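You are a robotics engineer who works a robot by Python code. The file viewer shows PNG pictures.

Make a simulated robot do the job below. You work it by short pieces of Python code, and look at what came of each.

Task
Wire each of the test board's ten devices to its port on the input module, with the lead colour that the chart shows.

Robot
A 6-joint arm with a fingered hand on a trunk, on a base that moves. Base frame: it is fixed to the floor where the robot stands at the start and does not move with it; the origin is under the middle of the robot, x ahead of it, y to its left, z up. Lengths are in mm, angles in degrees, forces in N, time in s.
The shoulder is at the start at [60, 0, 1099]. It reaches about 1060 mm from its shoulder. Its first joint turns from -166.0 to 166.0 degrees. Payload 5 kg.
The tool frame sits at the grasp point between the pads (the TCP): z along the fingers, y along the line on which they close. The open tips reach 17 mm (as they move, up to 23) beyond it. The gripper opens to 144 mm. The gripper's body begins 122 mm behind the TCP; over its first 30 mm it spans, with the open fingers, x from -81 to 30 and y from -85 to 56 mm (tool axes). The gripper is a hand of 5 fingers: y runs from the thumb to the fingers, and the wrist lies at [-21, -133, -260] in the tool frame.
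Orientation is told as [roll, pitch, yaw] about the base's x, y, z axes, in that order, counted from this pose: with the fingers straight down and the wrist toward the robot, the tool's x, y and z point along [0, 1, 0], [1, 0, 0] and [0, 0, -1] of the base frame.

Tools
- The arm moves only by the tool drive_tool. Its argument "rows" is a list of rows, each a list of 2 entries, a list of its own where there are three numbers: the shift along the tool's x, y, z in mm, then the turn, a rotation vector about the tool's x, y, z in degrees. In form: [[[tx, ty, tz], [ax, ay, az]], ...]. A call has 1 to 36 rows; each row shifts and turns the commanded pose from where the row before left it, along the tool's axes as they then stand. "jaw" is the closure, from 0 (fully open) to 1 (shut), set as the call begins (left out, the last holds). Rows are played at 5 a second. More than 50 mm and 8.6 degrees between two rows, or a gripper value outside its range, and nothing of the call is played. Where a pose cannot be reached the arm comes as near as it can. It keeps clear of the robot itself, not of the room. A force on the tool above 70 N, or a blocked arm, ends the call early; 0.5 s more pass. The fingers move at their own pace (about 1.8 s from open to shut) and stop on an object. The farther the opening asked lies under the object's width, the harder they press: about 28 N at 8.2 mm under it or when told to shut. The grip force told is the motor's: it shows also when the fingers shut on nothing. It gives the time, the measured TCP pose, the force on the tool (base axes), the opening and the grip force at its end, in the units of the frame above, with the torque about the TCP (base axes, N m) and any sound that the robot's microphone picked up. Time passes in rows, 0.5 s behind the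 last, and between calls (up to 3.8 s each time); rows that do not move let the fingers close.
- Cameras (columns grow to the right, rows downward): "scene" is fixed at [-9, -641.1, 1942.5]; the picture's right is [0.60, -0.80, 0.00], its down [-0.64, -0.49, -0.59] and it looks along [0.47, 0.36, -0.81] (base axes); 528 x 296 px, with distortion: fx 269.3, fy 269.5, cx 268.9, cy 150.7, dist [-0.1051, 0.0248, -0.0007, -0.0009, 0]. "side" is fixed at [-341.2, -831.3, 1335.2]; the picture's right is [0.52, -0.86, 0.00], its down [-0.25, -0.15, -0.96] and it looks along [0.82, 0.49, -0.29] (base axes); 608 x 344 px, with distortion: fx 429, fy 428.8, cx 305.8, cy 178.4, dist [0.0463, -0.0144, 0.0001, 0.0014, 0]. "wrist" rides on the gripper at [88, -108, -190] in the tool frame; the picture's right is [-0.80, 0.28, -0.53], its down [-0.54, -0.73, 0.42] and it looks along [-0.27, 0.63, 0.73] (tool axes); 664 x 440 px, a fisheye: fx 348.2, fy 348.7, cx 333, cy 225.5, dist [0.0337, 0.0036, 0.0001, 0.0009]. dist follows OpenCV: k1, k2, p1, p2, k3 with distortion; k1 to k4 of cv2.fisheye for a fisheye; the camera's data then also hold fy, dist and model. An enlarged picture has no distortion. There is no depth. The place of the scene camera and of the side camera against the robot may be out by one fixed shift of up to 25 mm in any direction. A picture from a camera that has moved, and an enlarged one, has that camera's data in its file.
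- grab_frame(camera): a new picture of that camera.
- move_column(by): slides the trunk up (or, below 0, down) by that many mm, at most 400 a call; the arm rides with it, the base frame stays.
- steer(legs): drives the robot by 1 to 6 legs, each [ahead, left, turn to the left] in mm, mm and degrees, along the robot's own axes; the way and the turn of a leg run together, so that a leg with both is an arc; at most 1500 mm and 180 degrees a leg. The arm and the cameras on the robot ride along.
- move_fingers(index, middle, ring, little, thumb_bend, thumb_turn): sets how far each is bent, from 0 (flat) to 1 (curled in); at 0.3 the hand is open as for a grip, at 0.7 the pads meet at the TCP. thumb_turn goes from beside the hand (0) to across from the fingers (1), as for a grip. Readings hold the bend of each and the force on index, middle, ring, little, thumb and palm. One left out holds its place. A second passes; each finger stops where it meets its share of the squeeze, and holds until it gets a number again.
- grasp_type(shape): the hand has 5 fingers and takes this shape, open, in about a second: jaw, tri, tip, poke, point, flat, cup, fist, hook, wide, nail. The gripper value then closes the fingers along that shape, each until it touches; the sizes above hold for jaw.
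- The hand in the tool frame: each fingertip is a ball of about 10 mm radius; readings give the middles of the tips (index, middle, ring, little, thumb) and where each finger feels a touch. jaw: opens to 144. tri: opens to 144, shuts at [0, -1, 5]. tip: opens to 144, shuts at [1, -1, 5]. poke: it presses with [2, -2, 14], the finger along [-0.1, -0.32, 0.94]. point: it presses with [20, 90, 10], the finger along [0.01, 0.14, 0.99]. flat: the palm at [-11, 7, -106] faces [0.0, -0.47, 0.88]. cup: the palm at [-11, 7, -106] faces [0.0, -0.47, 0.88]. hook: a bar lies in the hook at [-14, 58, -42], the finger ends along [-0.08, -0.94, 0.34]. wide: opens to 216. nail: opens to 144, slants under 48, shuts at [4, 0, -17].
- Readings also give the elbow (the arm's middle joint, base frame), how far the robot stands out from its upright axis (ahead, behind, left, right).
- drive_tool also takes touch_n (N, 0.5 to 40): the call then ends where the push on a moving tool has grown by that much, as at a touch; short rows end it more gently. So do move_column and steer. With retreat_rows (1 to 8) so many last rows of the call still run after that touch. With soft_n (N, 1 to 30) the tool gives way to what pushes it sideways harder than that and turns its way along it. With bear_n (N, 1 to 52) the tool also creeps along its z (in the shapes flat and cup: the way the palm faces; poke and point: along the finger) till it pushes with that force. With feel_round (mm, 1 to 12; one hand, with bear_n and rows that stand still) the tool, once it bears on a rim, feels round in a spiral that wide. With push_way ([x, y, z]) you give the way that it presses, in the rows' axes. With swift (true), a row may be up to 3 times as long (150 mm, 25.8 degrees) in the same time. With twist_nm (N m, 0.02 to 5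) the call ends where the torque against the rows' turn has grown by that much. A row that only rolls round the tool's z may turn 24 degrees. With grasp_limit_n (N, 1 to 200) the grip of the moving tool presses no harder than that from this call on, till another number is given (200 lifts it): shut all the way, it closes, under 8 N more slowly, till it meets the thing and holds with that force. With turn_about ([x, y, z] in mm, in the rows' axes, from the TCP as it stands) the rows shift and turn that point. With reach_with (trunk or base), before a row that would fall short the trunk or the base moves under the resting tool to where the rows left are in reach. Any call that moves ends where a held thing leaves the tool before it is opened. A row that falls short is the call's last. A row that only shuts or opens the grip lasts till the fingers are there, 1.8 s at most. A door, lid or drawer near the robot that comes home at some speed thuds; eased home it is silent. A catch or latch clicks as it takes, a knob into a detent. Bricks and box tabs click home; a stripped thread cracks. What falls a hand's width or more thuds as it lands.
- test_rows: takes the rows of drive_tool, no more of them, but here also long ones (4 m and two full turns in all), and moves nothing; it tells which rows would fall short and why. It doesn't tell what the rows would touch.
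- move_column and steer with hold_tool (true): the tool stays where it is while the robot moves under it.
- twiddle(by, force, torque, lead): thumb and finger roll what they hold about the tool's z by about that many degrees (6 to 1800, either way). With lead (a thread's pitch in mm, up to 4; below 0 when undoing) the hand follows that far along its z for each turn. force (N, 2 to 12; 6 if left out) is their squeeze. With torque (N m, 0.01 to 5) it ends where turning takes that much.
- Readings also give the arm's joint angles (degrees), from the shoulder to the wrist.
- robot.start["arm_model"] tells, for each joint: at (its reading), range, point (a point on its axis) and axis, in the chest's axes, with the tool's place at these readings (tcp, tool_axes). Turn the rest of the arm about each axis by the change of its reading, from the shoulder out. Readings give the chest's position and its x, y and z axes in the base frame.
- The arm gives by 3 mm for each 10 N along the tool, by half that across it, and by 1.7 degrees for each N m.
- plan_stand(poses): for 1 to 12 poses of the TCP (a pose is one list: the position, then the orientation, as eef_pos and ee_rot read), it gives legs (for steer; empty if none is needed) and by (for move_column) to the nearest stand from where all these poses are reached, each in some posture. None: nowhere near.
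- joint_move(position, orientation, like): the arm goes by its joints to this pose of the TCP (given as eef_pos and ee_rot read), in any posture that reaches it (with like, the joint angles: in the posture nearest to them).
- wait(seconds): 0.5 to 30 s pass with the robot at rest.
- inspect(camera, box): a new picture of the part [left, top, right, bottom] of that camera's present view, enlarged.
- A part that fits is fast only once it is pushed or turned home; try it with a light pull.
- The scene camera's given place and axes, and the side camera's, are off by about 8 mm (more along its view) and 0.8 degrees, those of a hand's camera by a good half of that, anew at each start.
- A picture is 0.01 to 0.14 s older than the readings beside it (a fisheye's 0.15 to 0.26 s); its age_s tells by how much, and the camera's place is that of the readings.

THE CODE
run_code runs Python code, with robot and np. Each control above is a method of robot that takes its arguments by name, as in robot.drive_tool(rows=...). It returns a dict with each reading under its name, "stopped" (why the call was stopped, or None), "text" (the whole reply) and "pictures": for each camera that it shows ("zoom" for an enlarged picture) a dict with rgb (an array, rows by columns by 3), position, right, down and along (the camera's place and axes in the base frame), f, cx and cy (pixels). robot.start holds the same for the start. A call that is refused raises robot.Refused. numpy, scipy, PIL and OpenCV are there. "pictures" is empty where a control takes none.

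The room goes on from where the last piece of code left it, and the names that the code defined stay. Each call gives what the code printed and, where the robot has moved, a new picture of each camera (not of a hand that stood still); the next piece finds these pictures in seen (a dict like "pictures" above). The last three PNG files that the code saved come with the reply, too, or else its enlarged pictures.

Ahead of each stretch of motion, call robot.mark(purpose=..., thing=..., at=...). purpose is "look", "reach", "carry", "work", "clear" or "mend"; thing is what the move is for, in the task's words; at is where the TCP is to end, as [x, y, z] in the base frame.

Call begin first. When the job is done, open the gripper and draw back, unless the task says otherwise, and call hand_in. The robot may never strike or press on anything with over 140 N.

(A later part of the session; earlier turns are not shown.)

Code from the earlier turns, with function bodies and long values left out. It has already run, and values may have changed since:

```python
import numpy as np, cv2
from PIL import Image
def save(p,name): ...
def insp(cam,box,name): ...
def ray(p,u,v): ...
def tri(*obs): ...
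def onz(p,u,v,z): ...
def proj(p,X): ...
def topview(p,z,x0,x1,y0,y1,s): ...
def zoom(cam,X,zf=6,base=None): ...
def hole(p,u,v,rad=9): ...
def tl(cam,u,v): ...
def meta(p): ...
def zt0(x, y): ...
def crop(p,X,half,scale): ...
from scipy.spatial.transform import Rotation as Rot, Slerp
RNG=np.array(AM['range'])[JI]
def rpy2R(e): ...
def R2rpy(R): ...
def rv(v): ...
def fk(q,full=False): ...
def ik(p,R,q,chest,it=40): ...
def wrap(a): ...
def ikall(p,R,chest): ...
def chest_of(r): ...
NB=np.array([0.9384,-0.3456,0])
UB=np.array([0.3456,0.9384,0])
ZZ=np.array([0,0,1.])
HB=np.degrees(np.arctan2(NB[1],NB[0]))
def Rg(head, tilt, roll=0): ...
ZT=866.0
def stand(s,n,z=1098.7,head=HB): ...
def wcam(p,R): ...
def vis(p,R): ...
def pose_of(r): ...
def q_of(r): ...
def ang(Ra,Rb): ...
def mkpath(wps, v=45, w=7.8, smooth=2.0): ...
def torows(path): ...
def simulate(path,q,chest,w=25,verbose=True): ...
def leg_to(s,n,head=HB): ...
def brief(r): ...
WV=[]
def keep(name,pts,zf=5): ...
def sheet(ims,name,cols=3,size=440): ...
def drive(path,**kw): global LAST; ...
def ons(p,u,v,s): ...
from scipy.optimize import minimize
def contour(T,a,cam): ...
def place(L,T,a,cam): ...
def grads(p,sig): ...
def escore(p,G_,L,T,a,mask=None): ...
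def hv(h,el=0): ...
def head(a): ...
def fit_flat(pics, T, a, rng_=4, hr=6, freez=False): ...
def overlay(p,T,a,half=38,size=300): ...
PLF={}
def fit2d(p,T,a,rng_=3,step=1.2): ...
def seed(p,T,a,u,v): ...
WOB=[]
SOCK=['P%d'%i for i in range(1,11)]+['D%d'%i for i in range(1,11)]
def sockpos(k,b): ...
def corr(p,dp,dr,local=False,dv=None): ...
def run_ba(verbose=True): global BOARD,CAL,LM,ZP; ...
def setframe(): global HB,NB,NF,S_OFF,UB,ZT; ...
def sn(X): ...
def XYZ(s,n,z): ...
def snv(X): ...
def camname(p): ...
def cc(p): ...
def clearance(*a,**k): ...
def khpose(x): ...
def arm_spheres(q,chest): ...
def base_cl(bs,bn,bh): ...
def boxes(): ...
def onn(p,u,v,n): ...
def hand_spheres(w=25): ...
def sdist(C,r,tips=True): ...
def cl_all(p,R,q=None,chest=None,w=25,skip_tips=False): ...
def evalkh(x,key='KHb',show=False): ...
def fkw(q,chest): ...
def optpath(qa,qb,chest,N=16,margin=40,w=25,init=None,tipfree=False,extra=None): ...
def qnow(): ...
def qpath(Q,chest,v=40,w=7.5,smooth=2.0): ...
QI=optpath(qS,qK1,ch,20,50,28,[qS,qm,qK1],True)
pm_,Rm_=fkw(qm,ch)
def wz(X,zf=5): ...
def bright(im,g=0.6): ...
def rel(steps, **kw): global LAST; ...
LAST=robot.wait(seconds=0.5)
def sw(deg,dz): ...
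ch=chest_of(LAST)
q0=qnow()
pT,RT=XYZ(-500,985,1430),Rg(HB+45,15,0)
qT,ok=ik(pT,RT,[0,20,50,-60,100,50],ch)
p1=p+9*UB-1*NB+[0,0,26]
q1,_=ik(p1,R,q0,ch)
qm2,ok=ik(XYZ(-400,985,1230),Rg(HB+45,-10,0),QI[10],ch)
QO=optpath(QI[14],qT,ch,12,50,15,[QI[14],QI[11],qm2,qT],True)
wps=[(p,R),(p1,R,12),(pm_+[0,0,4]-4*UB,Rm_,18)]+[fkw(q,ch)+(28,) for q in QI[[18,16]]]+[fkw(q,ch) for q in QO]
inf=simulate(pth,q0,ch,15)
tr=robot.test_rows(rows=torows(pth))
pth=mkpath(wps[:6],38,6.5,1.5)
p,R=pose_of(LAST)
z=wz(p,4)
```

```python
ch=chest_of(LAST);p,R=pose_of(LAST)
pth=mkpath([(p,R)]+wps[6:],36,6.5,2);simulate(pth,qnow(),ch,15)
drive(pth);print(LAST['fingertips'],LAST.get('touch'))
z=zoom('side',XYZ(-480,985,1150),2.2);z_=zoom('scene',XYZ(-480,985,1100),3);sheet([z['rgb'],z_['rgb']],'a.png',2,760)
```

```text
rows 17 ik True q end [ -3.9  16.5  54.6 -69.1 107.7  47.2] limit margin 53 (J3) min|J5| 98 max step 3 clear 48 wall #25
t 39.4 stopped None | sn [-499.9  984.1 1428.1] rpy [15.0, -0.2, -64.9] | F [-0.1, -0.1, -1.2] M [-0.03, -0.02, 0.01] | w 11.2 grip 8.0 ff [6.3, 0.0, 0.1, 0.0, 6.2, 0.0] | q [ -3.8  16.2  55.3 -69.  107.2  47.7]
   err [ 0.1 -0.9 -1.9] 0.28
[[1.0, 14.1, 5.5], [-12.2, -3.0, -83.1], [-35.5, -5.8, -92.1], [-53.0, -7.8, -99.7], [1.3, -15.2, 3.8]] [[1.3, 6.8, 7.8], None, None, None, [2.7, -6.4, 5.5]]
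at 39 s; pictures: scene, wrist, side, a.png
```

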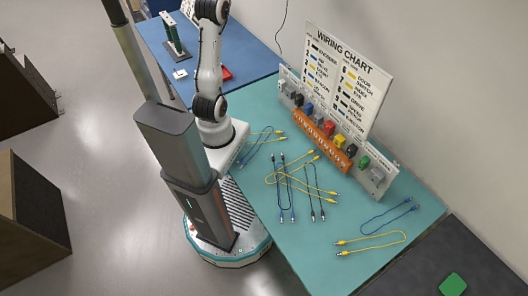

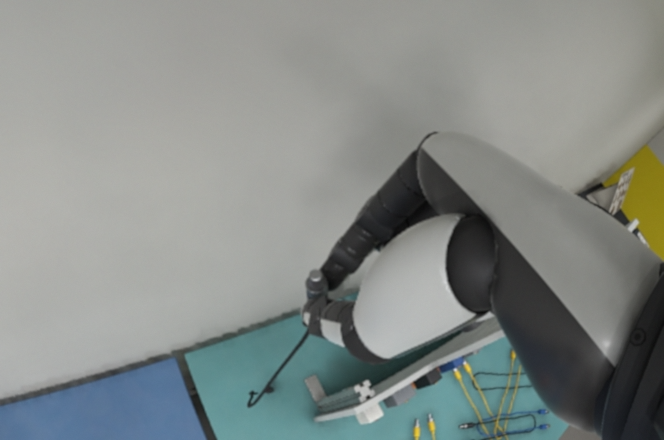

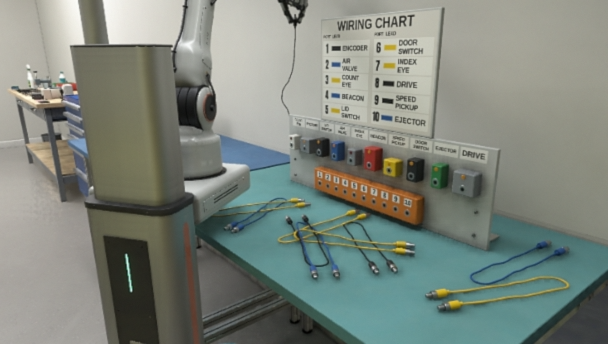

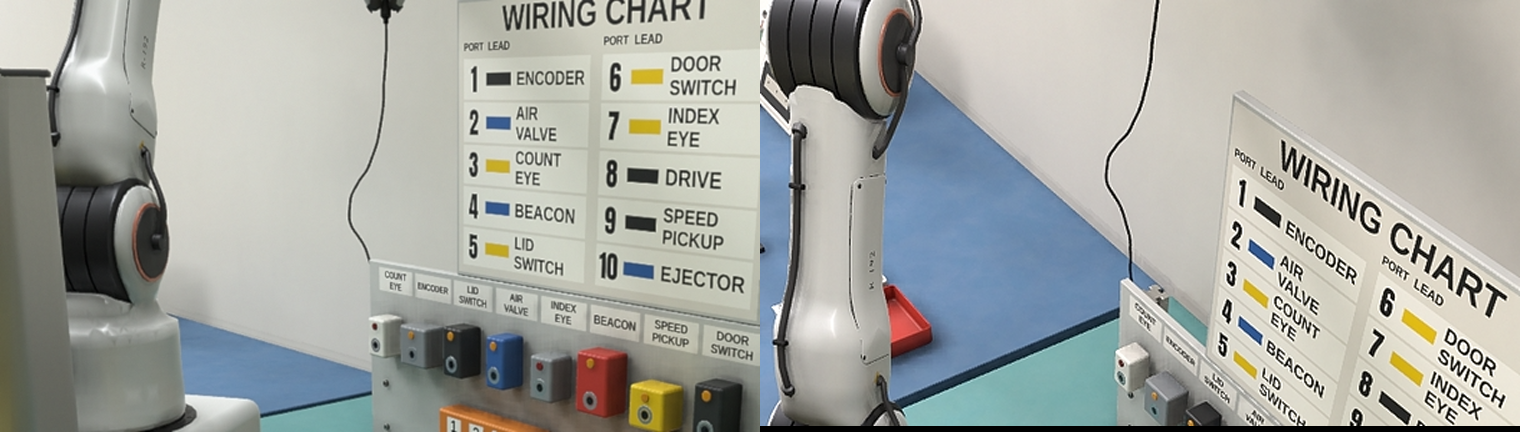

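```python
w=cc(seen['wrist']);print('far plug',sn(onz(w,270,390,860)))
b=sn(list(LAST['robot x, y, heading'][:2])+[0]);h=LAST['robot x, y, heading'][2]
LAST=robot.steer(legs=[leg_to(b[0]+22,135,h)]);brief(LAST)
print('base',sn(list(LAST['robot x, y, heading'][:2])+[0]),LAST['robot x, y, heading'][2]-HB)
z=zoom('side',XYZ(-480,750,1100),2.0);z_=zoom('scene',XYZ(-480,750,950),3);sheet([z['rgb'],z_['rgb']],'a.png',2,760)
```

```text
far plug [-454.5  973.2  860. ]
t 45.3 stopped None | sn [-478.1  752.7 1429.1] rpy [15.0, -0.2, -64.9] | F [-0.8, 0.9, -1.0] M [-0.01, -0.01, 0.01] | w 10.1 grip 8.3 ff [6.5, 0.0, 0.0, 0.1, 6.7, 0.0] | q [ -3.7  16.1  55.4 -68.9 107.1  47.7]
base [-171.   135.5    0. ] 33.105338439227076
at 45 s; pictures: scene, wrist, side, a.png
```

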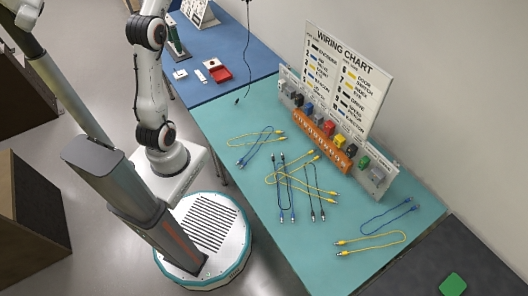

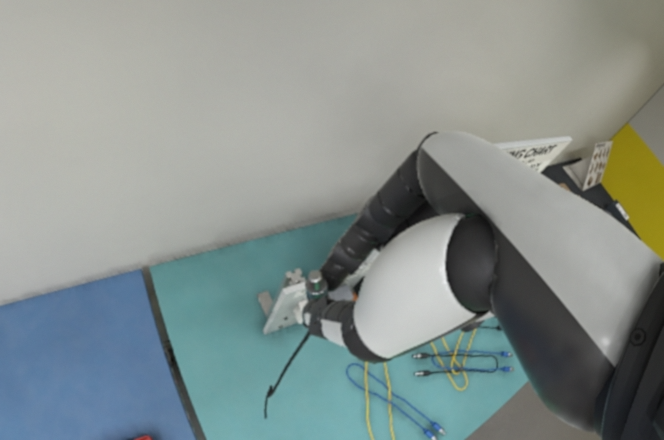

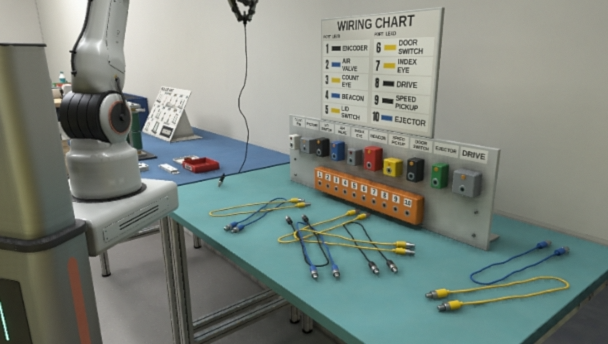

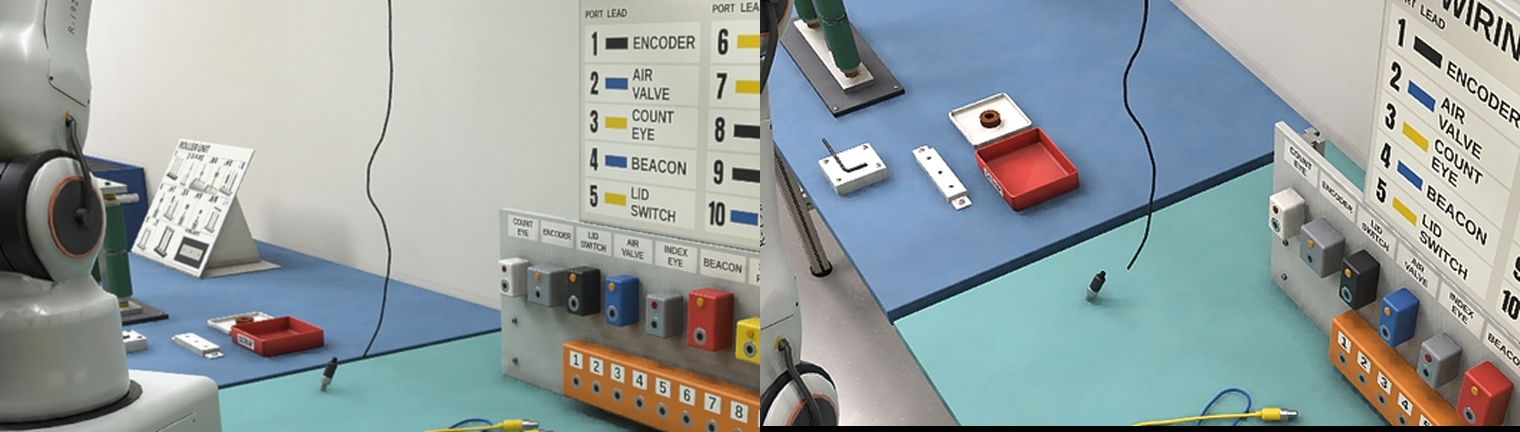

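```python
LAST=robot.wait(seconds=1.5);brief(LAST)
z=zoom('side',XYZ(-480,720,900),4);z_=zoom('scene',XYZ(-480,720,900),5);sheet([z['rgb'],z_['rgb']],'a.png',2,760)
```

```text
t 50.1 stopped None | sn [-478.1  752.8 1429.1] rpy [15.0, -0.2, -64.9] | F [-0.7, 0.1, -0.1] M [-0.02, -0.01, -0.03] | w 10.6 grip 8.4 ff [6.1, 0.1, 0.1, 0.1, 6.2, 0.0] | q [ -3.7  16.1  55.4 -68.9 107.1  47.7]
at 50 s; pictures: scene, wrist, side, a.png
```

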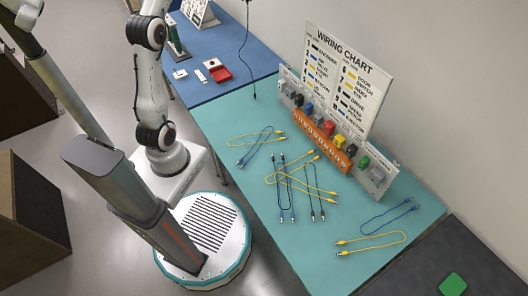

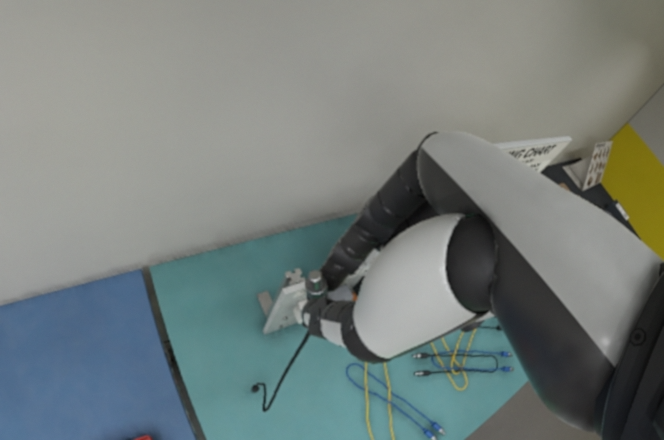

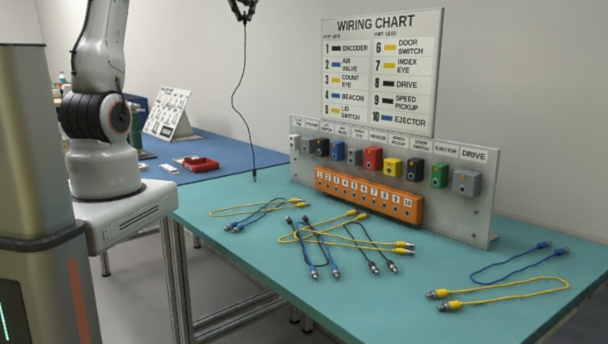

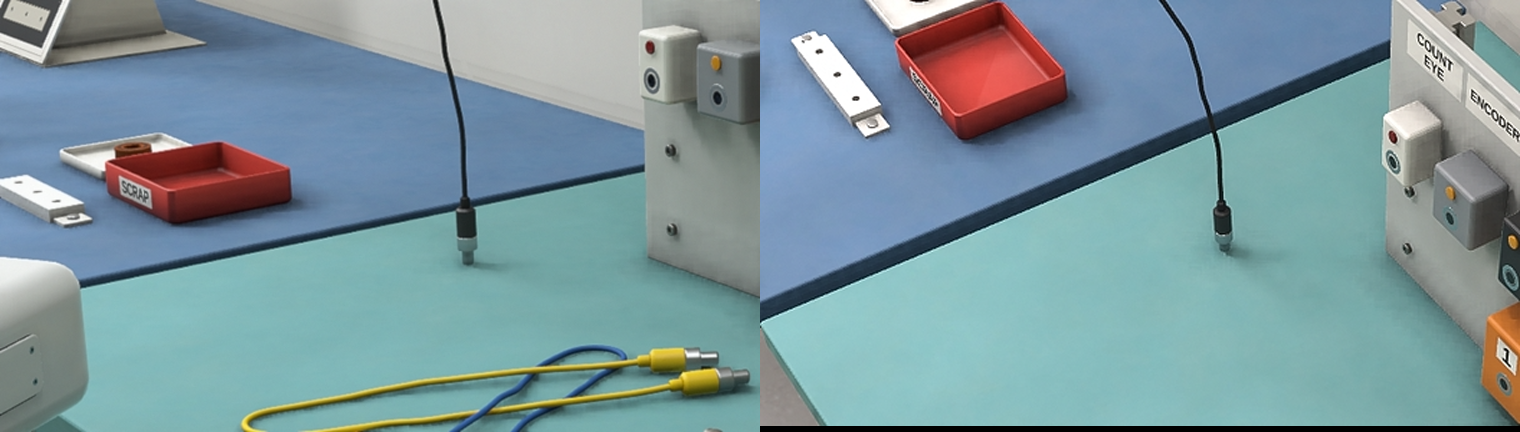

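```python
ch=chest_of(LAST);p,R=pose_of(LAST)
RE=Rg(HB+30,-42);pE=XYZ(-372,655,ZT+15)-RE@[0,0,5]
sl=Slerp([0,1],Rot.from_matrix([R,RE]));Rt=lambda t:sl([t]).as_matrix()[0]
wps=[(p,R),(XYZ(-475,660,1360),Rt(0.12)),(XYZ(-465,555,1200),Rt(0.35)),(XYZ(-410,535,1050),Rt(0.6)),(XYZ(-372,600,935),Rt(0.9)),(pE+[0,0,20],RE,25),(pE,RE,10)]
pth=mkpath(wps,36,6.5,2.5);inf=simulate(pth,qnow(),ch,15)
tr=robot.test_rows(rows=torows(pth));print(tr['text'])
if inf['ok'] and 'every row' in tr['text']:
    drive(pth);print(LAST['fingertips'],LAST.get('touch'))
    p,R=pose_of(LAST);z=zoom('side',XYZ(-400,650,900),4);z_=zoom('scene',XYZ(-400,650,900),4);sheet([z['rgb'],z_['rgb']],'a.png',2,760)
    z=wz(p,4);save(z,'b.png')
```

```text
rows 25 ik True q end [ -0.8  59.2  73.1 -70.5 111.5  56.4] limit margin 36 (J3) min|J5| 98 max step 7 clear 45 table #12
every row is in reach
fingertips at the last pose, as now bent (base frame): [[730.0, 73.0, 863.0], [776.0, 99.0, 938.0], [765.0, 99.0, 961.0], [756.0, 100.0, 978.0], [726.0, 103.0, 864.0]]
t 55.5 stopped None | sn [-372.7  659.1  869.7] rpy [-41.7, -0.1, -79.6] | F [0.1, -0.8, 2.6] M [0.0, 0.03, -0.01] | w 9.2 grip 15.9 ff [9.2, 0.1, 0.0, 0.0, 9.1, 0.1] | q [ -0.7  59.1  73.3 -70.5 111.2  56.6]
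   err [0.9 1.2 1. ] 0.33
[[1.3, 11.9, 4.7], [-12.2, -3.0, -83.1], [-35.5, -5.8, -92.1], [-53.0, -7.8, -99.7], [1.6, -13.7, 4.2]] [[3.9, 6.2, 7.4], None, None, None, [4.5, -7.7, 7.7]]
at 55 s; pictures: scene, wrist, side, a.png, b.png
```

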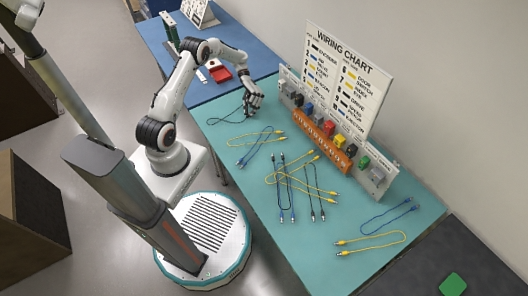

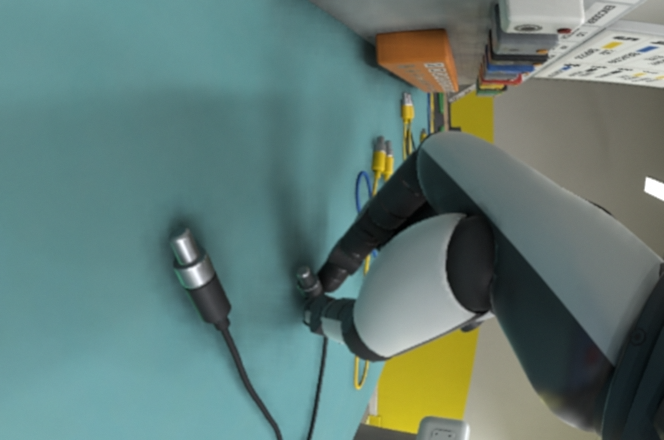

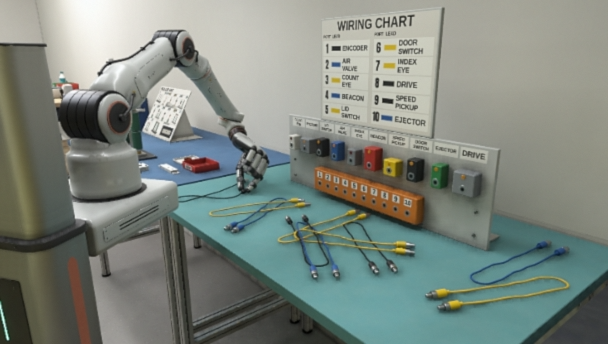

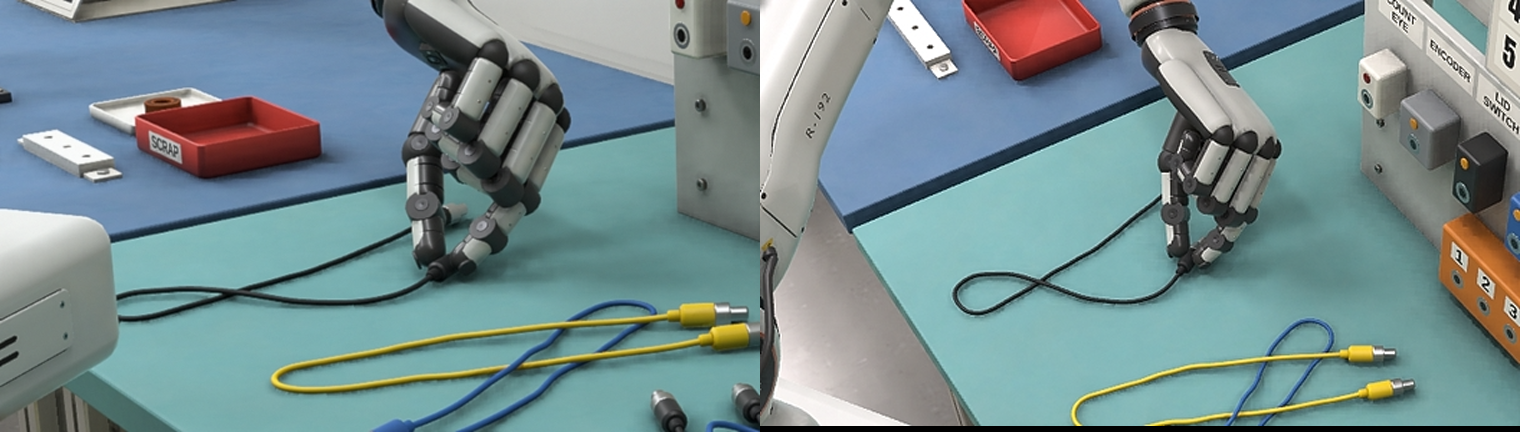

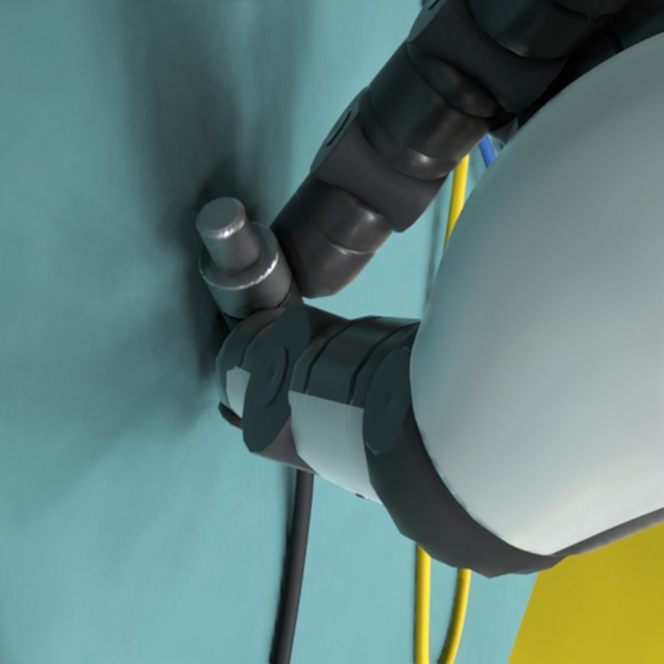

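```python
ch=chest_of(LAST);p,R=pose_of(LAST)
RG=Rg(HB+32,30);c0=p+R@[0,0,5];pG=c0-10*hv(HB+30)+[0,0,32]-RG@[0,0,5]
pth=[(p,R)]*2+mkpath([(p,R),(p+[0,0,18],R,12),(pG,RG)],36,7.5,1.5);inf=simulate(pth,qnow(),ch,28)
robot.mark(purpose='reach',thing='plug of the black lead, new grip for port 1',at=(pG-[0,0,36]).round().tolist())
drive(pth,jaw=0.79)
p,R=pose_of(LAST);z=wz(c0,4);save(z,'b.png')
z=zoom('side',XYZ(-400,680,870),5);z_=zoom('scene',XYZ(-400,680,870),5);sheet([z['rgb'],z_['rgb']],'a.png',2,760)
```

```text
rows 15 ik True q end [  -3.7   20.6  141.  -112.1   46.7  186.3] limit margin -14 (J6) min|J5| 45 max step 18 clear 46 table #12
t 60.0 stopped None | sn [-367.8  645.4  900.4] rpy [24.4, 0.2, -77.8] | F [-0.7, -0.5, 0.2] M [0.0, 0.0, 0.01] | w 28.0 grip 0.1 ff [0.0, 0.0, 0.1, 0.0, 0.0, 0.0] | q [  -3.4   20.8  137.2 -100.4   45.   172.4]
   err [-3.1 -0.1 -1.9] 5.6
at 60 s; pictures: scene, wrist, side, b.png, a.png
```

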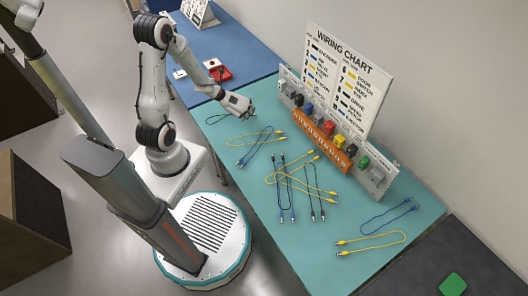

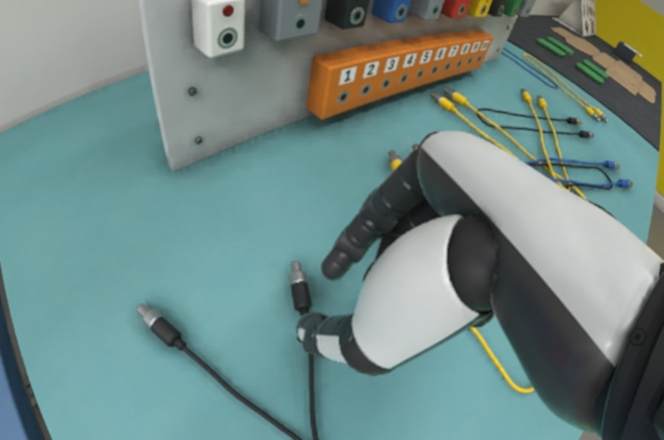

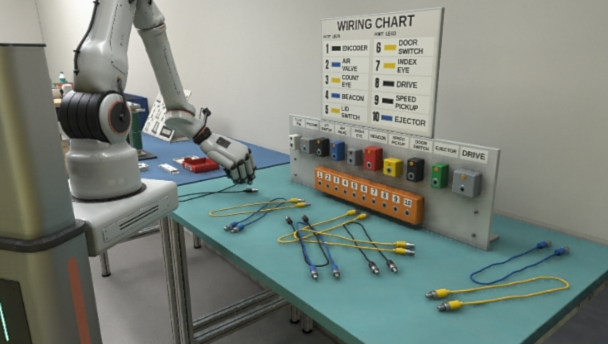

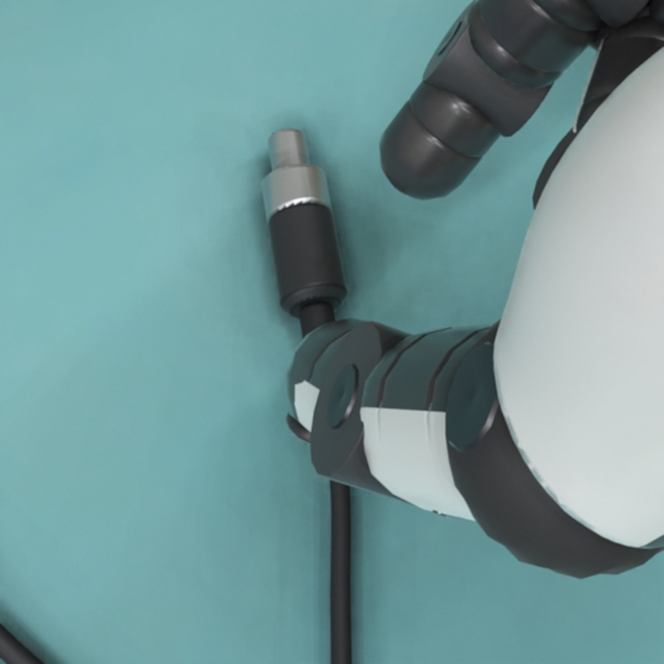

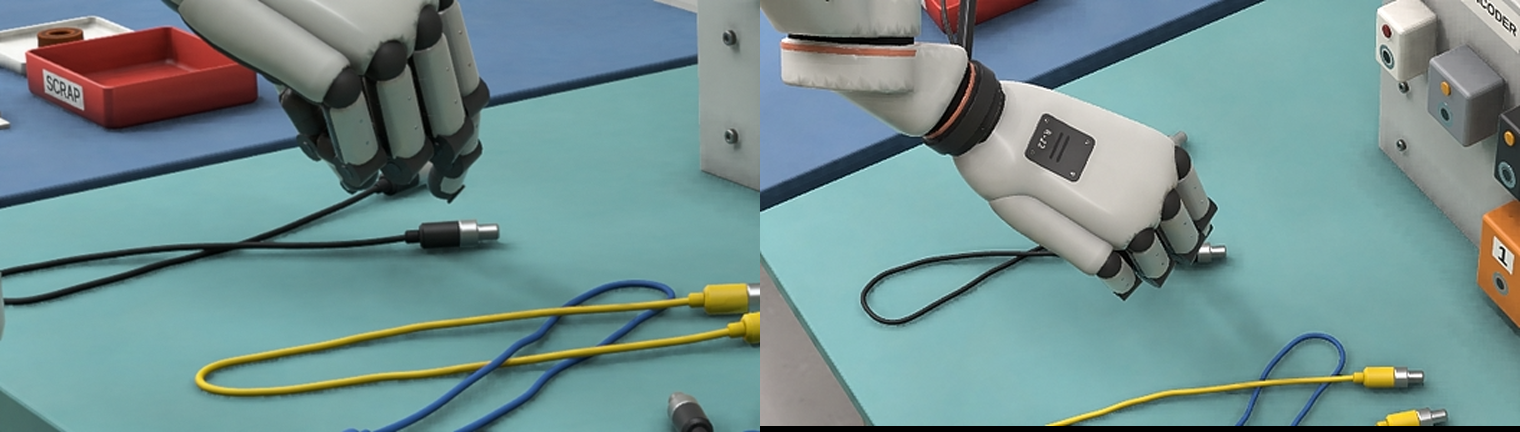

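```python
def wbase(): return robot.grab_frame(camera='wrist')['pictures']['wrist']
def from_px(p,tip,rear,z=None):
    z=ZP if z is None else z
    T=onz(p,*tip,z);a=T-onz(p,*rear,z);return T,a/np.linalg.norm(a)
def cmd_pose():
    # the commanded pose, from where test_rows puts the fingertips
    t=robot.test_rows(rows=[[[0,0,0],[0,0,0]]]);k=[k for k in t if k.startswith('fingertips')][0]
    return np.array(t[k],float)
p,R=pose_of(LAST);print('cmd - measured fingertips',cmd_pose()-(np.array(LAST['fingertips'])@R.T+p))
PL={k:(LM[k]+25*PLF[k][1],hv(head(PLF[k][1]))) for k in PLF if k[:2]!='KH'}
wb=wbase();w=cc(wb);ims=[]
for k,t,r_ in [('KHb',(296,264),(304,318)),('KHa',(141,308),(185,347))]:
    T,a=from_px(w,t,r_);pics=[cc(zoom('wrist',T-25*a,5,wb))]
    if k=='KHb': pics.append(cc(zoom('side',T-25*a)))
    T,a,s=fit_flat(pics,T,a,4.5,12);PL[k]=(T,a);print(k,sn(T),head(a)-HB,s);ims+=[overlay(z,T,a) for z in pics]
sheet(ims,'a.png',3,300)
for k,(T,a) in PL.items(): print(k,sn(T),round(wrap(head(a)-HB)))
d=keep('v5',{'P':sockpos('P2',BOARD),'P8':sockpos('P8',BOARD),'D1':sockpos('D1',BOARD),'D4':sockpos('D4',BOARD)},4.5)
sheet([z['rgb'] for z in d['z'].values()],'b.png',4,380)
```

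```text
cmd - measured fingertips [[-0.7 -1.1 -0.5]
 [ 1.5 -1.2  0.5]
 [ 0.6 -0.4 -0.6]
 [ 0.1 -0.8  0.1]
 [ 0.5 -1.8  0.4]]
KHb [-352.5  698.2  857.5] -29.669694654249625 0.43563151657450017
KHa [-483.1  736.1  857.5] 16.21151586565605 0.4288704951311003
YLa [-162.9  752.3  857.5] -33
YLb [-124.7  745.4  857.5] -20
BLa [-122.2  441.   857.5] -161
BLb [-92.8 445.  857.5] -161
KAa [-83.8 623.6 857.5] 63
KAb [-64.3 666.6 857.5] 64
YMa [ 15.1 818.5 857.5] -2
YMb [ 56.6 818.5 857.5] -1
YXa [270.6 748.9 857.5] -50
YXb [295.  716.3 857.5] -54
BMa [235.9 461.2 857.5] -120
BMb [261.6 498.4 857.5] -126
KBa [305.4 576.1 857.5] -119
KBb [326.1 612.3 857.5] -120
YRa [423.3 581.6 857.5] 157
YRb [461.9 565.  857.5] 157
BRa [ 467.4 1017.8  857.5] -8
BRb [ 508.7 1012.3  857.5] -7
KHb [-352.5  698.2  857.5] -30
KHa [-483.1  736.1  857.5] 16
cam in tool [  86.2 -107.3 -188.1] [-0.13, 0.07, 0.18]
at 60 s; pictures: scene, wrist, side, a.png, b.png
```

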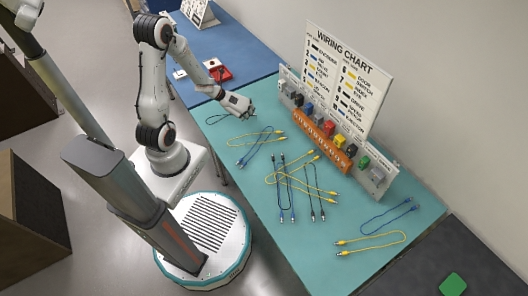

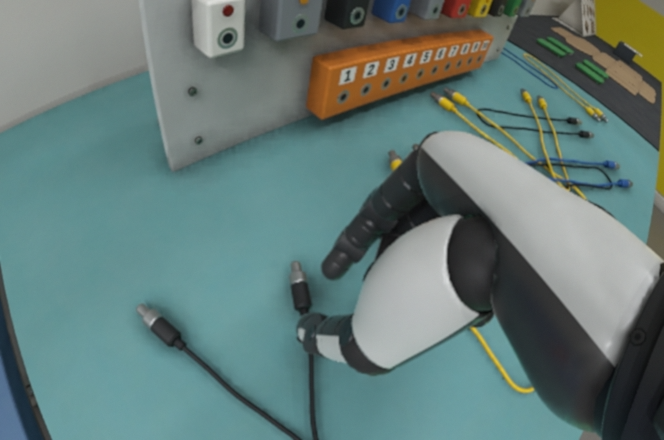

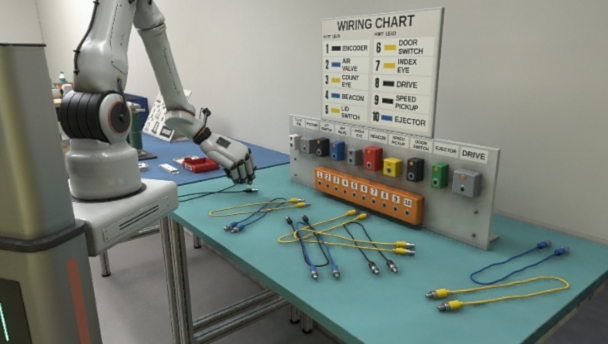

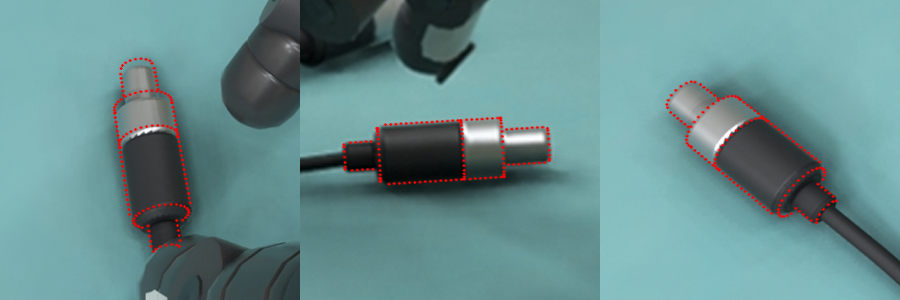

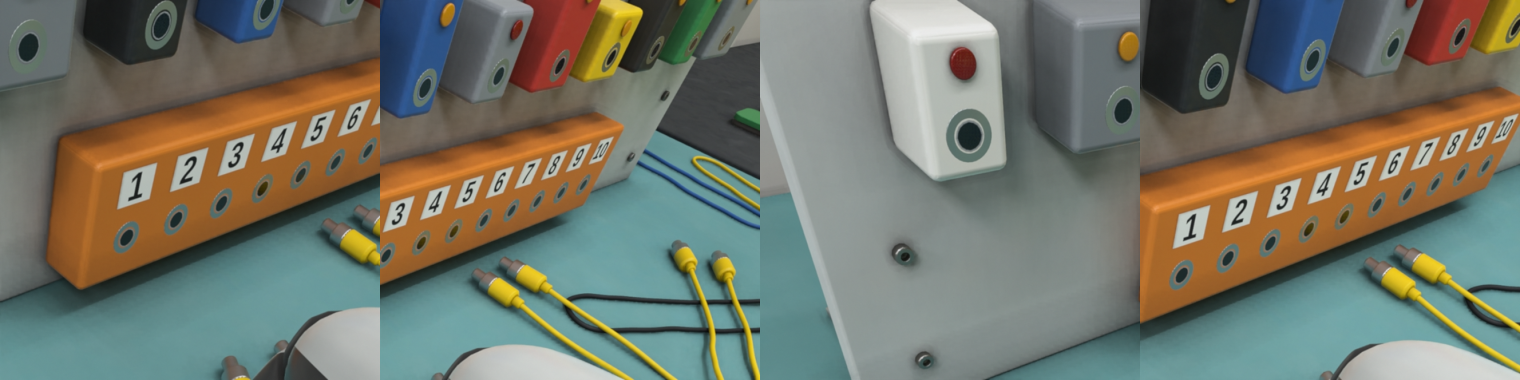

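```python
def qmargin(q): return np.minimum(q-RNG[:,0],RNG[:,1]-q).min()
def pickpose(T,a,tilt=30,back=32):
    R=Rg(head(a),tilt);return T-back*a+[0,0,2]-R@[0,0,5],R
def inspose(k,tilt=30,roll=15):
    R=Rg(HB,tilt,roll);return sockpos(k,BOARD)-20*NB-R@[0,0,5],R
def table(keys,stands,tilt=28,roll=15):
    for st in stands:
        chs=stand(*st[:3],HB+(st[3] if len(st)>3 else 0));print('--',st)
        out=[]
        for k in keys:
            p,R=inspose(k,tilt,roll) if k in SOCK else pickpose(*PL[k],tilt)
            q=ikall(p,R,chs);out.append(k+(' none' if q is None else ' [%d|%d %d %d]%s'%(q[2],q[3],q[4],q[5],'!' if qmargin(q)<8 else '')))
        print('  '.join(out))
table(['KHb','KHa','P1','P5','D1','D3','BLa','BLb','YLa','YLb','YMa','KAb','BMa'],[(-171,135,1178,33),(-171,135,1000,33),(-171,135,900,33),(-120,90,1000),(-120,90,900)])
table(['P5','P10','D4','D10','YMb','KAb','BMa','BMb','YXa','KBa','KBb','YRa','YRb'],[(100,110,1000),(100,110,900),(250,110,1000),(250,110,900),(400,110,950)])
```

```text
-- (-171, 135, 1178, 33)
KHb [98|-61 84 167]!  KHa [109|-81 60 165]!  P1 [113|-73 33 156]  P5 [111|-73 22 146]  D1 [105|-59 54 141]  D3 [112|-58 42 134]  BLa [111|-9 86 -152]  BLb [108|-12 88 -155]  YLa [105|-69 73 166]!  YLb [117|-81 59 172]!  YMa [115|-109 38 172]!  KAb [132|107 40 -127]  BMa [88|-55 95 168]!
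-- (-171, 135, 1000, 33)
KHb [98|-66 103 148]  KHa [109|-73 72 141]  P1 [109|-52 49 121]  P5 [107|-43 39 103]  D1 [94|-55 75 117]  D3 [101|-49 63 106]  BLa [111|-21 112 -159]  BLb [109|-25 114 -162]  YLa [105|-70 89 145]  YLb [118|-73 73 145]  YMa [115|-78 41 134]  KAb [133|65 36 -76]  BMa [88|-65 116 150]
-- (-171, 135, 900, 33)
KHb [93|-74 117 134]  KHa [104|-72 82 126]  P1 [102|-49 62 107]  P5 [99|-39 52 89]  D1 [81|-58 90 103]  D3 [89|-50 78 94]  BLa [106|-33 132 -167]!  BLb [103|-36 134 -172]!  YLa [100|-73 102 131]  YLb [112|-72 84 129]  YMa [110|-66 49 113]  KAb [127|42 44 -53]  BMa [83|-76 133 135]
-- (-120, 90, 1000)
KHb [78|-70 115 141]  KHa [91|-72 80 134]  P1 [99|-54 57 124]  P5 [102|-48 46 112]  D1 [78|-58 84 116]  D3 [91|-53 71 111]  BLa [108|-13 110 -150]  BLb [106|-17 112 -153]  YLa [91|-70 99 142]  YLb [106|-71 82 143]  YMa [110|-76 50 134]  KAb [135|76 25 -70]  BMa [92|-61 119 156]
-- (-120, 90, 900)
KHb [73|-80 129 126]  KHa [86|-73 89 121]  P1 [92|-53 70 111]  P5 [95|-45 58 98]  D1 [64|-62 99 102]  D3 [78|-55 85 98]  BLa [103|-23 128 -155]  BLb [101|-27 131 -160]  YLa [86|-75 112 128]  YLb [101|-73 93 129]  YMa [104|-68 59 116]  KAb [129|41 33 -36]  BMa [87|-73 137 140]
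-- (100, 110, 1000)
P5 [99|-56 62 129]  P10 [107|-49 46 115]  D4 [83|-58 83 118]  D10 [93|-35 52 82]  YMb [107|-74 66 138]  KAb [143|-111 6 154]!  BMa [110|-44 116 176]!  BMb [99|-46 121 174]!  YXa [94|-70 95 142]  KBa [83|-57 130 162]  KBb [71|-63 138 155]  YRa [44|-32 147 -159]  YRb [35|-45 161 -172]!
-- (100, 110, 900)
P5 [92|-55 74 116]  P10 [99|-46 59 101]  D4 [69|-62 98 104]  D10 [81|-36 67 71]  YMb [102|-72 76 123]  KAb [136|-22 19 58]  BMa [104|-57 137 162]  BMb [94|51 142 -88]  YXa [89|-75 107 129]  KBa [77|-75 153 142]  KBb [65|-90 168 126]!  YRa none  YRb none
-- (250, 110, 1000)
P5 [84|-58 76 131]  P10 [103|-55 57 126]  D4 [58|-64 100 116]  D10 [98|-46 59 100]  YMb [92|-72 81 135]  KAb [133|-88 24 139]  BMa [108|-32 116 -170]!  BMb [101|-34 120 -172]!  YXa [87|-69 108 144]  KBa [85|-47 130 174]!  KBb [76|-52 137 168]!  YRa [78|-8 117 -138]  YRb [76|-12 120 -142]
-- (250, 110, 900)
P5 [75|-60 88 119]  P10 [95|-53 70 113]  D4 [38|-74 120 97]  D10 [86|-46 74 87]  YMb [87|-73 91 122]  KAb [127|-58 32 101]  BMa [103|-45 137 178]!  BMb [95|-47 141 175]!  YXa [82|-77 122 130]  KBa [80|-65 154 156]  KBb [70|-77 166 143]!  YRa [73|-16 132 -141]  YRb [70|-21 137 -147]
-- (400, 110, 950)
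P5 [49|-65 102 119]  P10 [87|-57 77 125]  D4 none  D10 [89|-54 77 106]  YMb [64|-76 104 121]  KAb [112|-70 41 120]  BMa [96|-27 126 -161]  BMb [91|-29 129 -163]  YXa [67|-78 133 132]  KBa [76|-46 143 178]!  KBb [68|72 151 -62]  YRa [94|3 107 -124]  YRb [94|0 110 -129]
at 60 s; pictures: none, as the robot has not moved
```

```python
def ringfit(p,X,rng_=4):
    # centre of a socket's ring and hole by edge fit; p corrected picture, X expected centre
    cam=np.array(p['position']);s=p['f']/((X-cam)@p['along']);t=np.linspace(0,2*np.pi,40,endpoint=False)
    ci=np.cos(t)[:,None]*UB+np.sin(t)[:,None]*ZZ;ta=-np.sin(t)[:,None]*UB+np.cos(t)[:,None]*ZZ
    P=np.vstack([X+r*ci for r in RINGR]);D=np.vstack([ta]*len(RINGR));uv=proj(p,P);d=proj(p,P+0.1*D)-uv;d/=np.linalg.norm(d,axis=1)[:,None]
    def sc(x,G_):
        q=(uv+x*s).astype(np.float32);gx=cv2.remap(G_[0],q[None,:,0],q[None,:,1],cv2.INTER_CUBIC)[0];gy=cv2.remap(G_[1],q[None,:,0],q[None,:,1],cv2.INTER_CUBIC)[0]
        g=np.linalg.norm(gx*d[:,1:2]-gy*d[:,0:1],axis=1)-0.7*np.linalg.norm(gx*d[:,0:1]+gy*d[:,1:2],axis=1);return -np.tanh(np.maximum(g,0)/0.06).mean()
    G_=grads(p,max(1,0.5*s));g=np.arange(-rng_,rng_+.1,0.6);x=np.array(min(([i,j] for i in g for j in g),key=lambda x:sc(np.array(x),G_)))
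    G_=grads(p,max(0.8,0.25*s));r=minimize(sc,x,args=(G_,),method='Nelder-Mead',options=dict(initial_simplex=np.vstack([x,x+np.eye(2)*0.3]),xatol=0.02,fatol=1e-5))
    return proj(p,X)[0]+r.x*s,r.x,-r.fun
z=cc(WV[4]['z']['D1']);X=sockpos('D1',BOARD)
best=[]
for r1 in (4.0,4.4,4.8,5.2,5.6):
    RINGR=[r1];best.append((r1,round(ringfit(z,X)[2],2)))
for r1 in (7.5,8,8.5,9,9.5,10):
    RINGR=[r1];best.append((r1,round(ringfit(z,X)[2],2)))
print(best)
z=cc(WV[4]['z']['P']);X=sockpos('P1',BOARD);best=[]
for r1 in (4.0,4.4,4.8,5.2,5.6,7.5,8,8.5,9,9.5,10):
    RINGR=[r1];best.append((r1,round(ringfit(z,X)[2],2)))
print(best)
s=cc(WV[4]['z']['D1']);c=crop(s,sockpos('D1',BOARD),90,4);save(c,'a.png')
```

```text
[(4.0, np.float64(0.51)), (4.4, np.float64(0.94)), (4.8, np.float64(0.99)), (5.2, np.float64(0.95)), (5.6, np.float64(0.85)), (7.5, np.float64(0.55)), (8, np.float64(0.51)), (8.5, np.float64(0.43)), (9, np.float64(0.82)), (9.5, np.float64(0.88)), (10, np.float64(0.46))]
[(4.0, np.float64(0.76)), (4.4, np.float64(0.97)), (4.8, np.float64(0.97)), (5.2, np.float64(0.77)), (5.6, np.float64(0.65)), (7.5, np.float64(0.52)), (8, np.float64(0.53)), (8.5, np.float64(0.47)), (9, np.float64(0.68)), (9.5, np.float64(0.76)), (10, np.float64(0.69))]
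at 60 s; pictures: a.png
```

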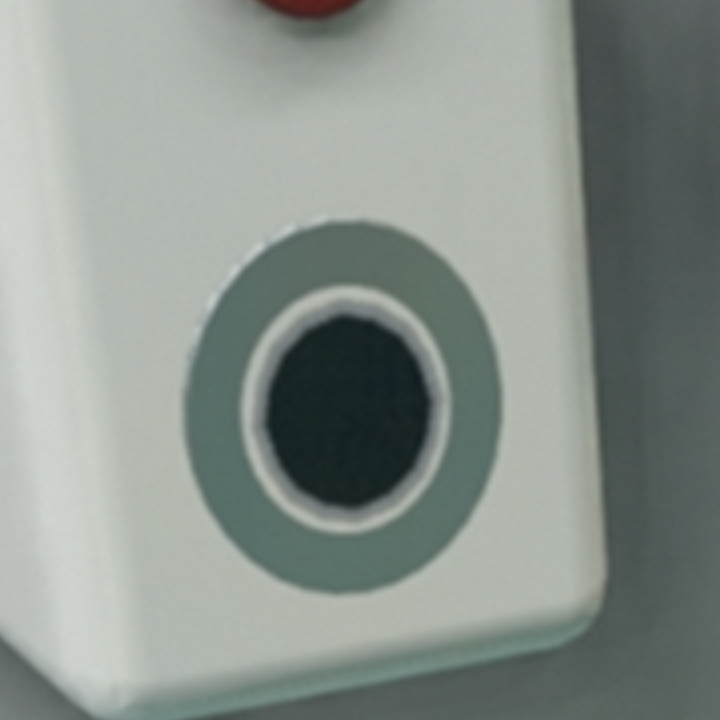

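```python
RINGR=[4.75,9.3]
def addsock(vi,zn,keys,thr=0.5):
    z0=WV[vi]['z'][zn];z=cc(z0)
    for k in keys:
        X=sockpos(k,BOARD);u,v=proj(z,X)[0]
        if not(25<u<640 and 25<v<640): continue
        uv,x,s=ringfit(z,X);print(k,x.round(1),round(s,2),end=' | ')
        if s>thr: WOB.append((k,vi,meta(z0),uv))
    print()
addsock(4,'P',['P1','P2','P3','P4','P5','D2','D3']);addsock(4,'P8',['P6','P7','P8','P9','P10','D4','D5','D6','D7']);addsock(4,'D1',['D1'])
z0=WV[4]['z']['P8'];z=cc(z0)
for k in ('YMa','YMb','YXa','YXb'):
    T,a=PL[k];T1,uv,s,x=fit2d(z,T,a,4.8);print(k,x,round(s,2))
    if s>0.4: WOB.append((k,4,meta(z0),uv))
run_ba();setframe();print('NF',NF,'ZT',ZT)
```

```text
P1 [-1.1  2.8] 0.86 | P2 [-1.2  2.9] 0.85 | P3 [-1.2  3.1] 0.84 | P4 [-1.3  3.2] 0.79 | P5 [-1.2  3.4] 0.79 | D2 [-0.8  3.3] 0.62 | D3 [-1.1  3.3] 0.89 | 
P6 [-1.1  3.5] 0.8 | P7 [-1.1  3.7] 0.79 | P8 [-1.1  3.9] 0.77 | P9 [-1.1  4. ] 0.74 | P10 [-1.   4.1] 0.71 | D4 [-1.2  3.5] 0.8 | D5 [-1.2  4. ] 0.65 | D6 [-1.2  4.1] 0.81 | D7 [-1.2  4.4] 0.9 | 
D1 [-0.7  2.9] 0.97 | 
YMa [-0.6  3.2] 0.52
YMb [-0.4  3. ] 0.51
YXa [-0.7  3.3] 0.54
YXb [-0.5  3.7] 0.56
   ('BRa', 1) [-1.1  2.3]
rms 0.49
scene [-10.2   5.3 -15. ] [0.22, -0.5, 0.11]
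side [-20.2   6.1 -15.8] [0.22, -0.28, 0.58]
wrist [ 1.5 -0.2 -9.7] [-0.35, -0.01, 0.03]
board [767.72, -322.43, 894.87, -19.77, 105.1, 74.0, 0.07, -0.02] sd [1.06, 0.72, 0.75, 0.14, 0.14, 0.04, 0.18, 0.13]
plug z 857.4 0.8 wrist sd [0.98, 0.66, 1.04, 0.1, 0.1, 0.13]
[[0.05, -0.03, 0.12, 0.1, -0.07, -0.1], [0.24, 0.11, -0.06, 0.07, -0.0, -0.03], [0.11, 0.31, -0.24, 0.07, 0.02, 0.02], [0.06, -0.31, 0.51, -0.07, 0.02, 0.02], [-0.02, -0.35, 0.54, -0.12, 0.0, 0.09]]
NF 831.5319622770558 ZT 849.866904361337
at 60 s; pictures: none, as the robot has not moved
```

```python
p,R=pose_of(LAST);q=qnow();ok_=True
for t in np.linspace(0,1,6):
    q,ok=ik(p,R,q,stand(-171+41*t,135-25*t,1178,HB+33*(1-t)));print(ok,q)
    if t>0: ok_&=ok and q[5]<172.5
print(ik(p,R,q,stand(-130,110,1000))[0])
table(['KHb','KHa','P1','P5','D1','D3','BLa','BLb','YLa','YLb','YMa'],[(-130,110,1000)],27)
if ok_:
    LAST=robot.steer(legs=[leg_to(-130,110,HB)],hold_tool=True);brief(LAST)
    print('base',sn(list(LAST['robot x, y, heading'][:2])+[0]),LAST['robot x, y, heading'][2]-HB)
    if not LAST['stopped']:
        LAST=robot.move_column(by=-175,hold_tool=True);brief(LAST);print(LAST['chest position'])
```

```text
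True [  -3.6   20.7  137.5 -100.7   44.9  172.6]
True [-11.8  21.6 135.8 -98.5  45.7 171.1]
True [-20.   22.6 133.9 -96.3  46.5 169.6]
True [-28.   23.7 131.9 -94.2  47.3 168. ]
True [-35.9  24.9 129.6 -92.2  48.1 166.4]
True [-43.6  26.2 127.2 -90.3  48.9 164.6]
[-44.1   3.9 124.1 -72.   61.5 129. ]
-- (-130, 110, 1000)
KHb [84|-68 112 143]  KHa [95|-72 79 135]  P1 [103|-53 57 123]  P5 [105|-47 45 110]  D1 [82|-57 83 116]  D3 [94|-52 71 110]  BLa [112|-13 108 -151]  BLb [110|-17 110 -155]  YLa [96|-69 97 143]  YLb [110|-71 81 143]  YMa [113|-76 49 133]
t 65.1 stopped None | sn [-366.5  647.   899.9] rpy [24.5, -0.1, -78.1] | F [0.3, -0.3, 0.6] M [0.03, 0.03, 0.0] | w 28.0 grip 0.1 ff [0.0, 0.0, 0.0, 0.1, 0.0, 0.0] | q [-43.4  26.3 127.  -90.2  49.4 164.6]
base [-126.9  115.2    0. ] 0.36862122165187117
t 68.3 stopped None | sn [-366.3  646.2  901.3] rpy [24.5, 0.0, -78.0] | F [-0.3, 0.4, -0.3] M [0.01, 0.01, 0.0] | w 28.0 grip 0.1 ff [0.1, 0.0, 0.0, 0.0, 0.0, 0.0] | q [-43.5   4.2 124.1 -72.4  61.6 129.8]
[134.6, 42.0, 1002.4]
at 68 s; pictures: scene, wrist, side
```

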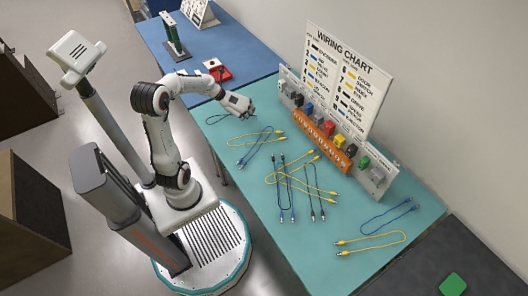

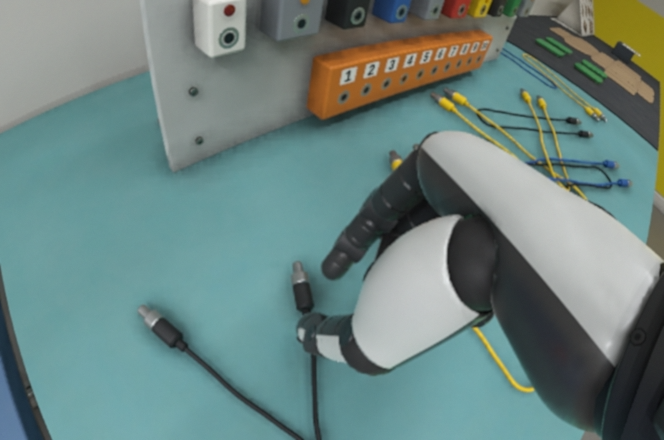

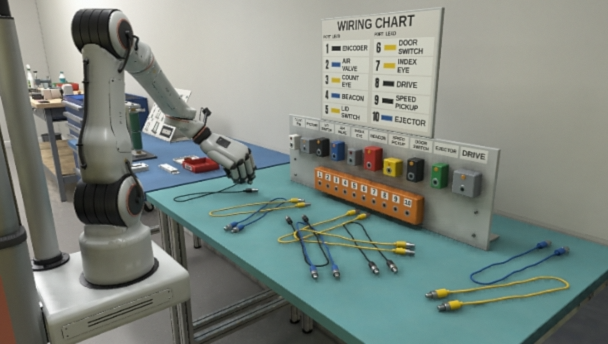

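```python
CP=np.array([0.2,-0.5,5.3]);TILT=27;BACK=32
def go(pth,mincl=8,w_=25,**kw):
    inf=simulate(pth,qnow(),chest_of(LAST),w_)
    assert inf['ok'] and inf['margin'].min()>2 and inf['clear'][0]>mincl and inf['step']<40,'path refused by my check'
    rows=torows(pth)
    if len(rows)<=36:
        t=robot.test_rows(rows=rows)['text'];assert 'every row' in t,t
    drive(pth,**kw)
    if LAST.get('touch'): print('   touch',LAST['touch'])
    return LAST
def pickpose(T,a,tilt=None,back=None,up=0):
    R=Rg(head(a),TILT if tilt is None else tilt,-1.3);c=T-(BACK if back is None else back)*hv(head(a));c=np.r_[c[:2],ZT+8.5+up]
    return c-R@CP,R
def look_flat(k,cams=('wrist','side','scene'),rng_=3,hr=6,show='a.png'):
    T,a=PL[k];wb=wbase();pics=[cc(zoom(c,T-25*a,5 if c=='wrist' else 6,wb if c=='wrist' else None)) for c in cams];ims=[]
    out={}
    for c,z in zip(cams,pics):
        T1,a1,s=fit_flat([z],T,a,rng_,hr);out[c]=(T1,a1,s);print(' ',k,c,sn(T1-BACK*a1),round(wrap(head(a1)-HB),1),'score %.2f'%s);ims.append(overlay(z,T1,a1,50,400))
    if show: sheet(ims,show,3,400)
    return out
p,R=pose_of(LAST);pg,Rg_=pickpose(*PL['KHb'],up=20)
robot.mark(purpose='reach',thing='plug of the black lead, for port 1',at=pickpose(*PL['KHb'])[0].round().tolist())
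go(mkpath([(p,R),(pg+[0,0,8],Rg_),(pg,Rg_,12)],40,7.8,1.5))
o=look_flat('KHb')
```

```text
rows 11 ik True q end [-43.6  35.8  83.2 -70.9 117.  140.2] limit margin 23 (J3) min|J5| 62 max step 7 clear 50 table #6
t 70.9 stopped None | sn [-367.7  667.8  882. ] rpy [26.9, -1.4, -139.3] | F [0.7, 0.3, -0.6] M [-0.01, -0.01, -0.03] | w 28.0 grip 0.2 ff [0.0, 0.0, 0.0, 0.0, 0.0, 0.0] | q [-43.4  36.   83.  -70.9 116.9 140.1]
   err [ 0.5  0.2 -1. ] 0.16
  KHb wrist [-370.9  672.1  857.5] -32.0 score 0.41
  KHb side [-366.9  670.3  857.5] -32.6 score 0.46
  KHb scene [-361.7  666.7  857.5] -24.3 score 0.39
at 71 s; pictures: scene, wrist, side, a.png
```

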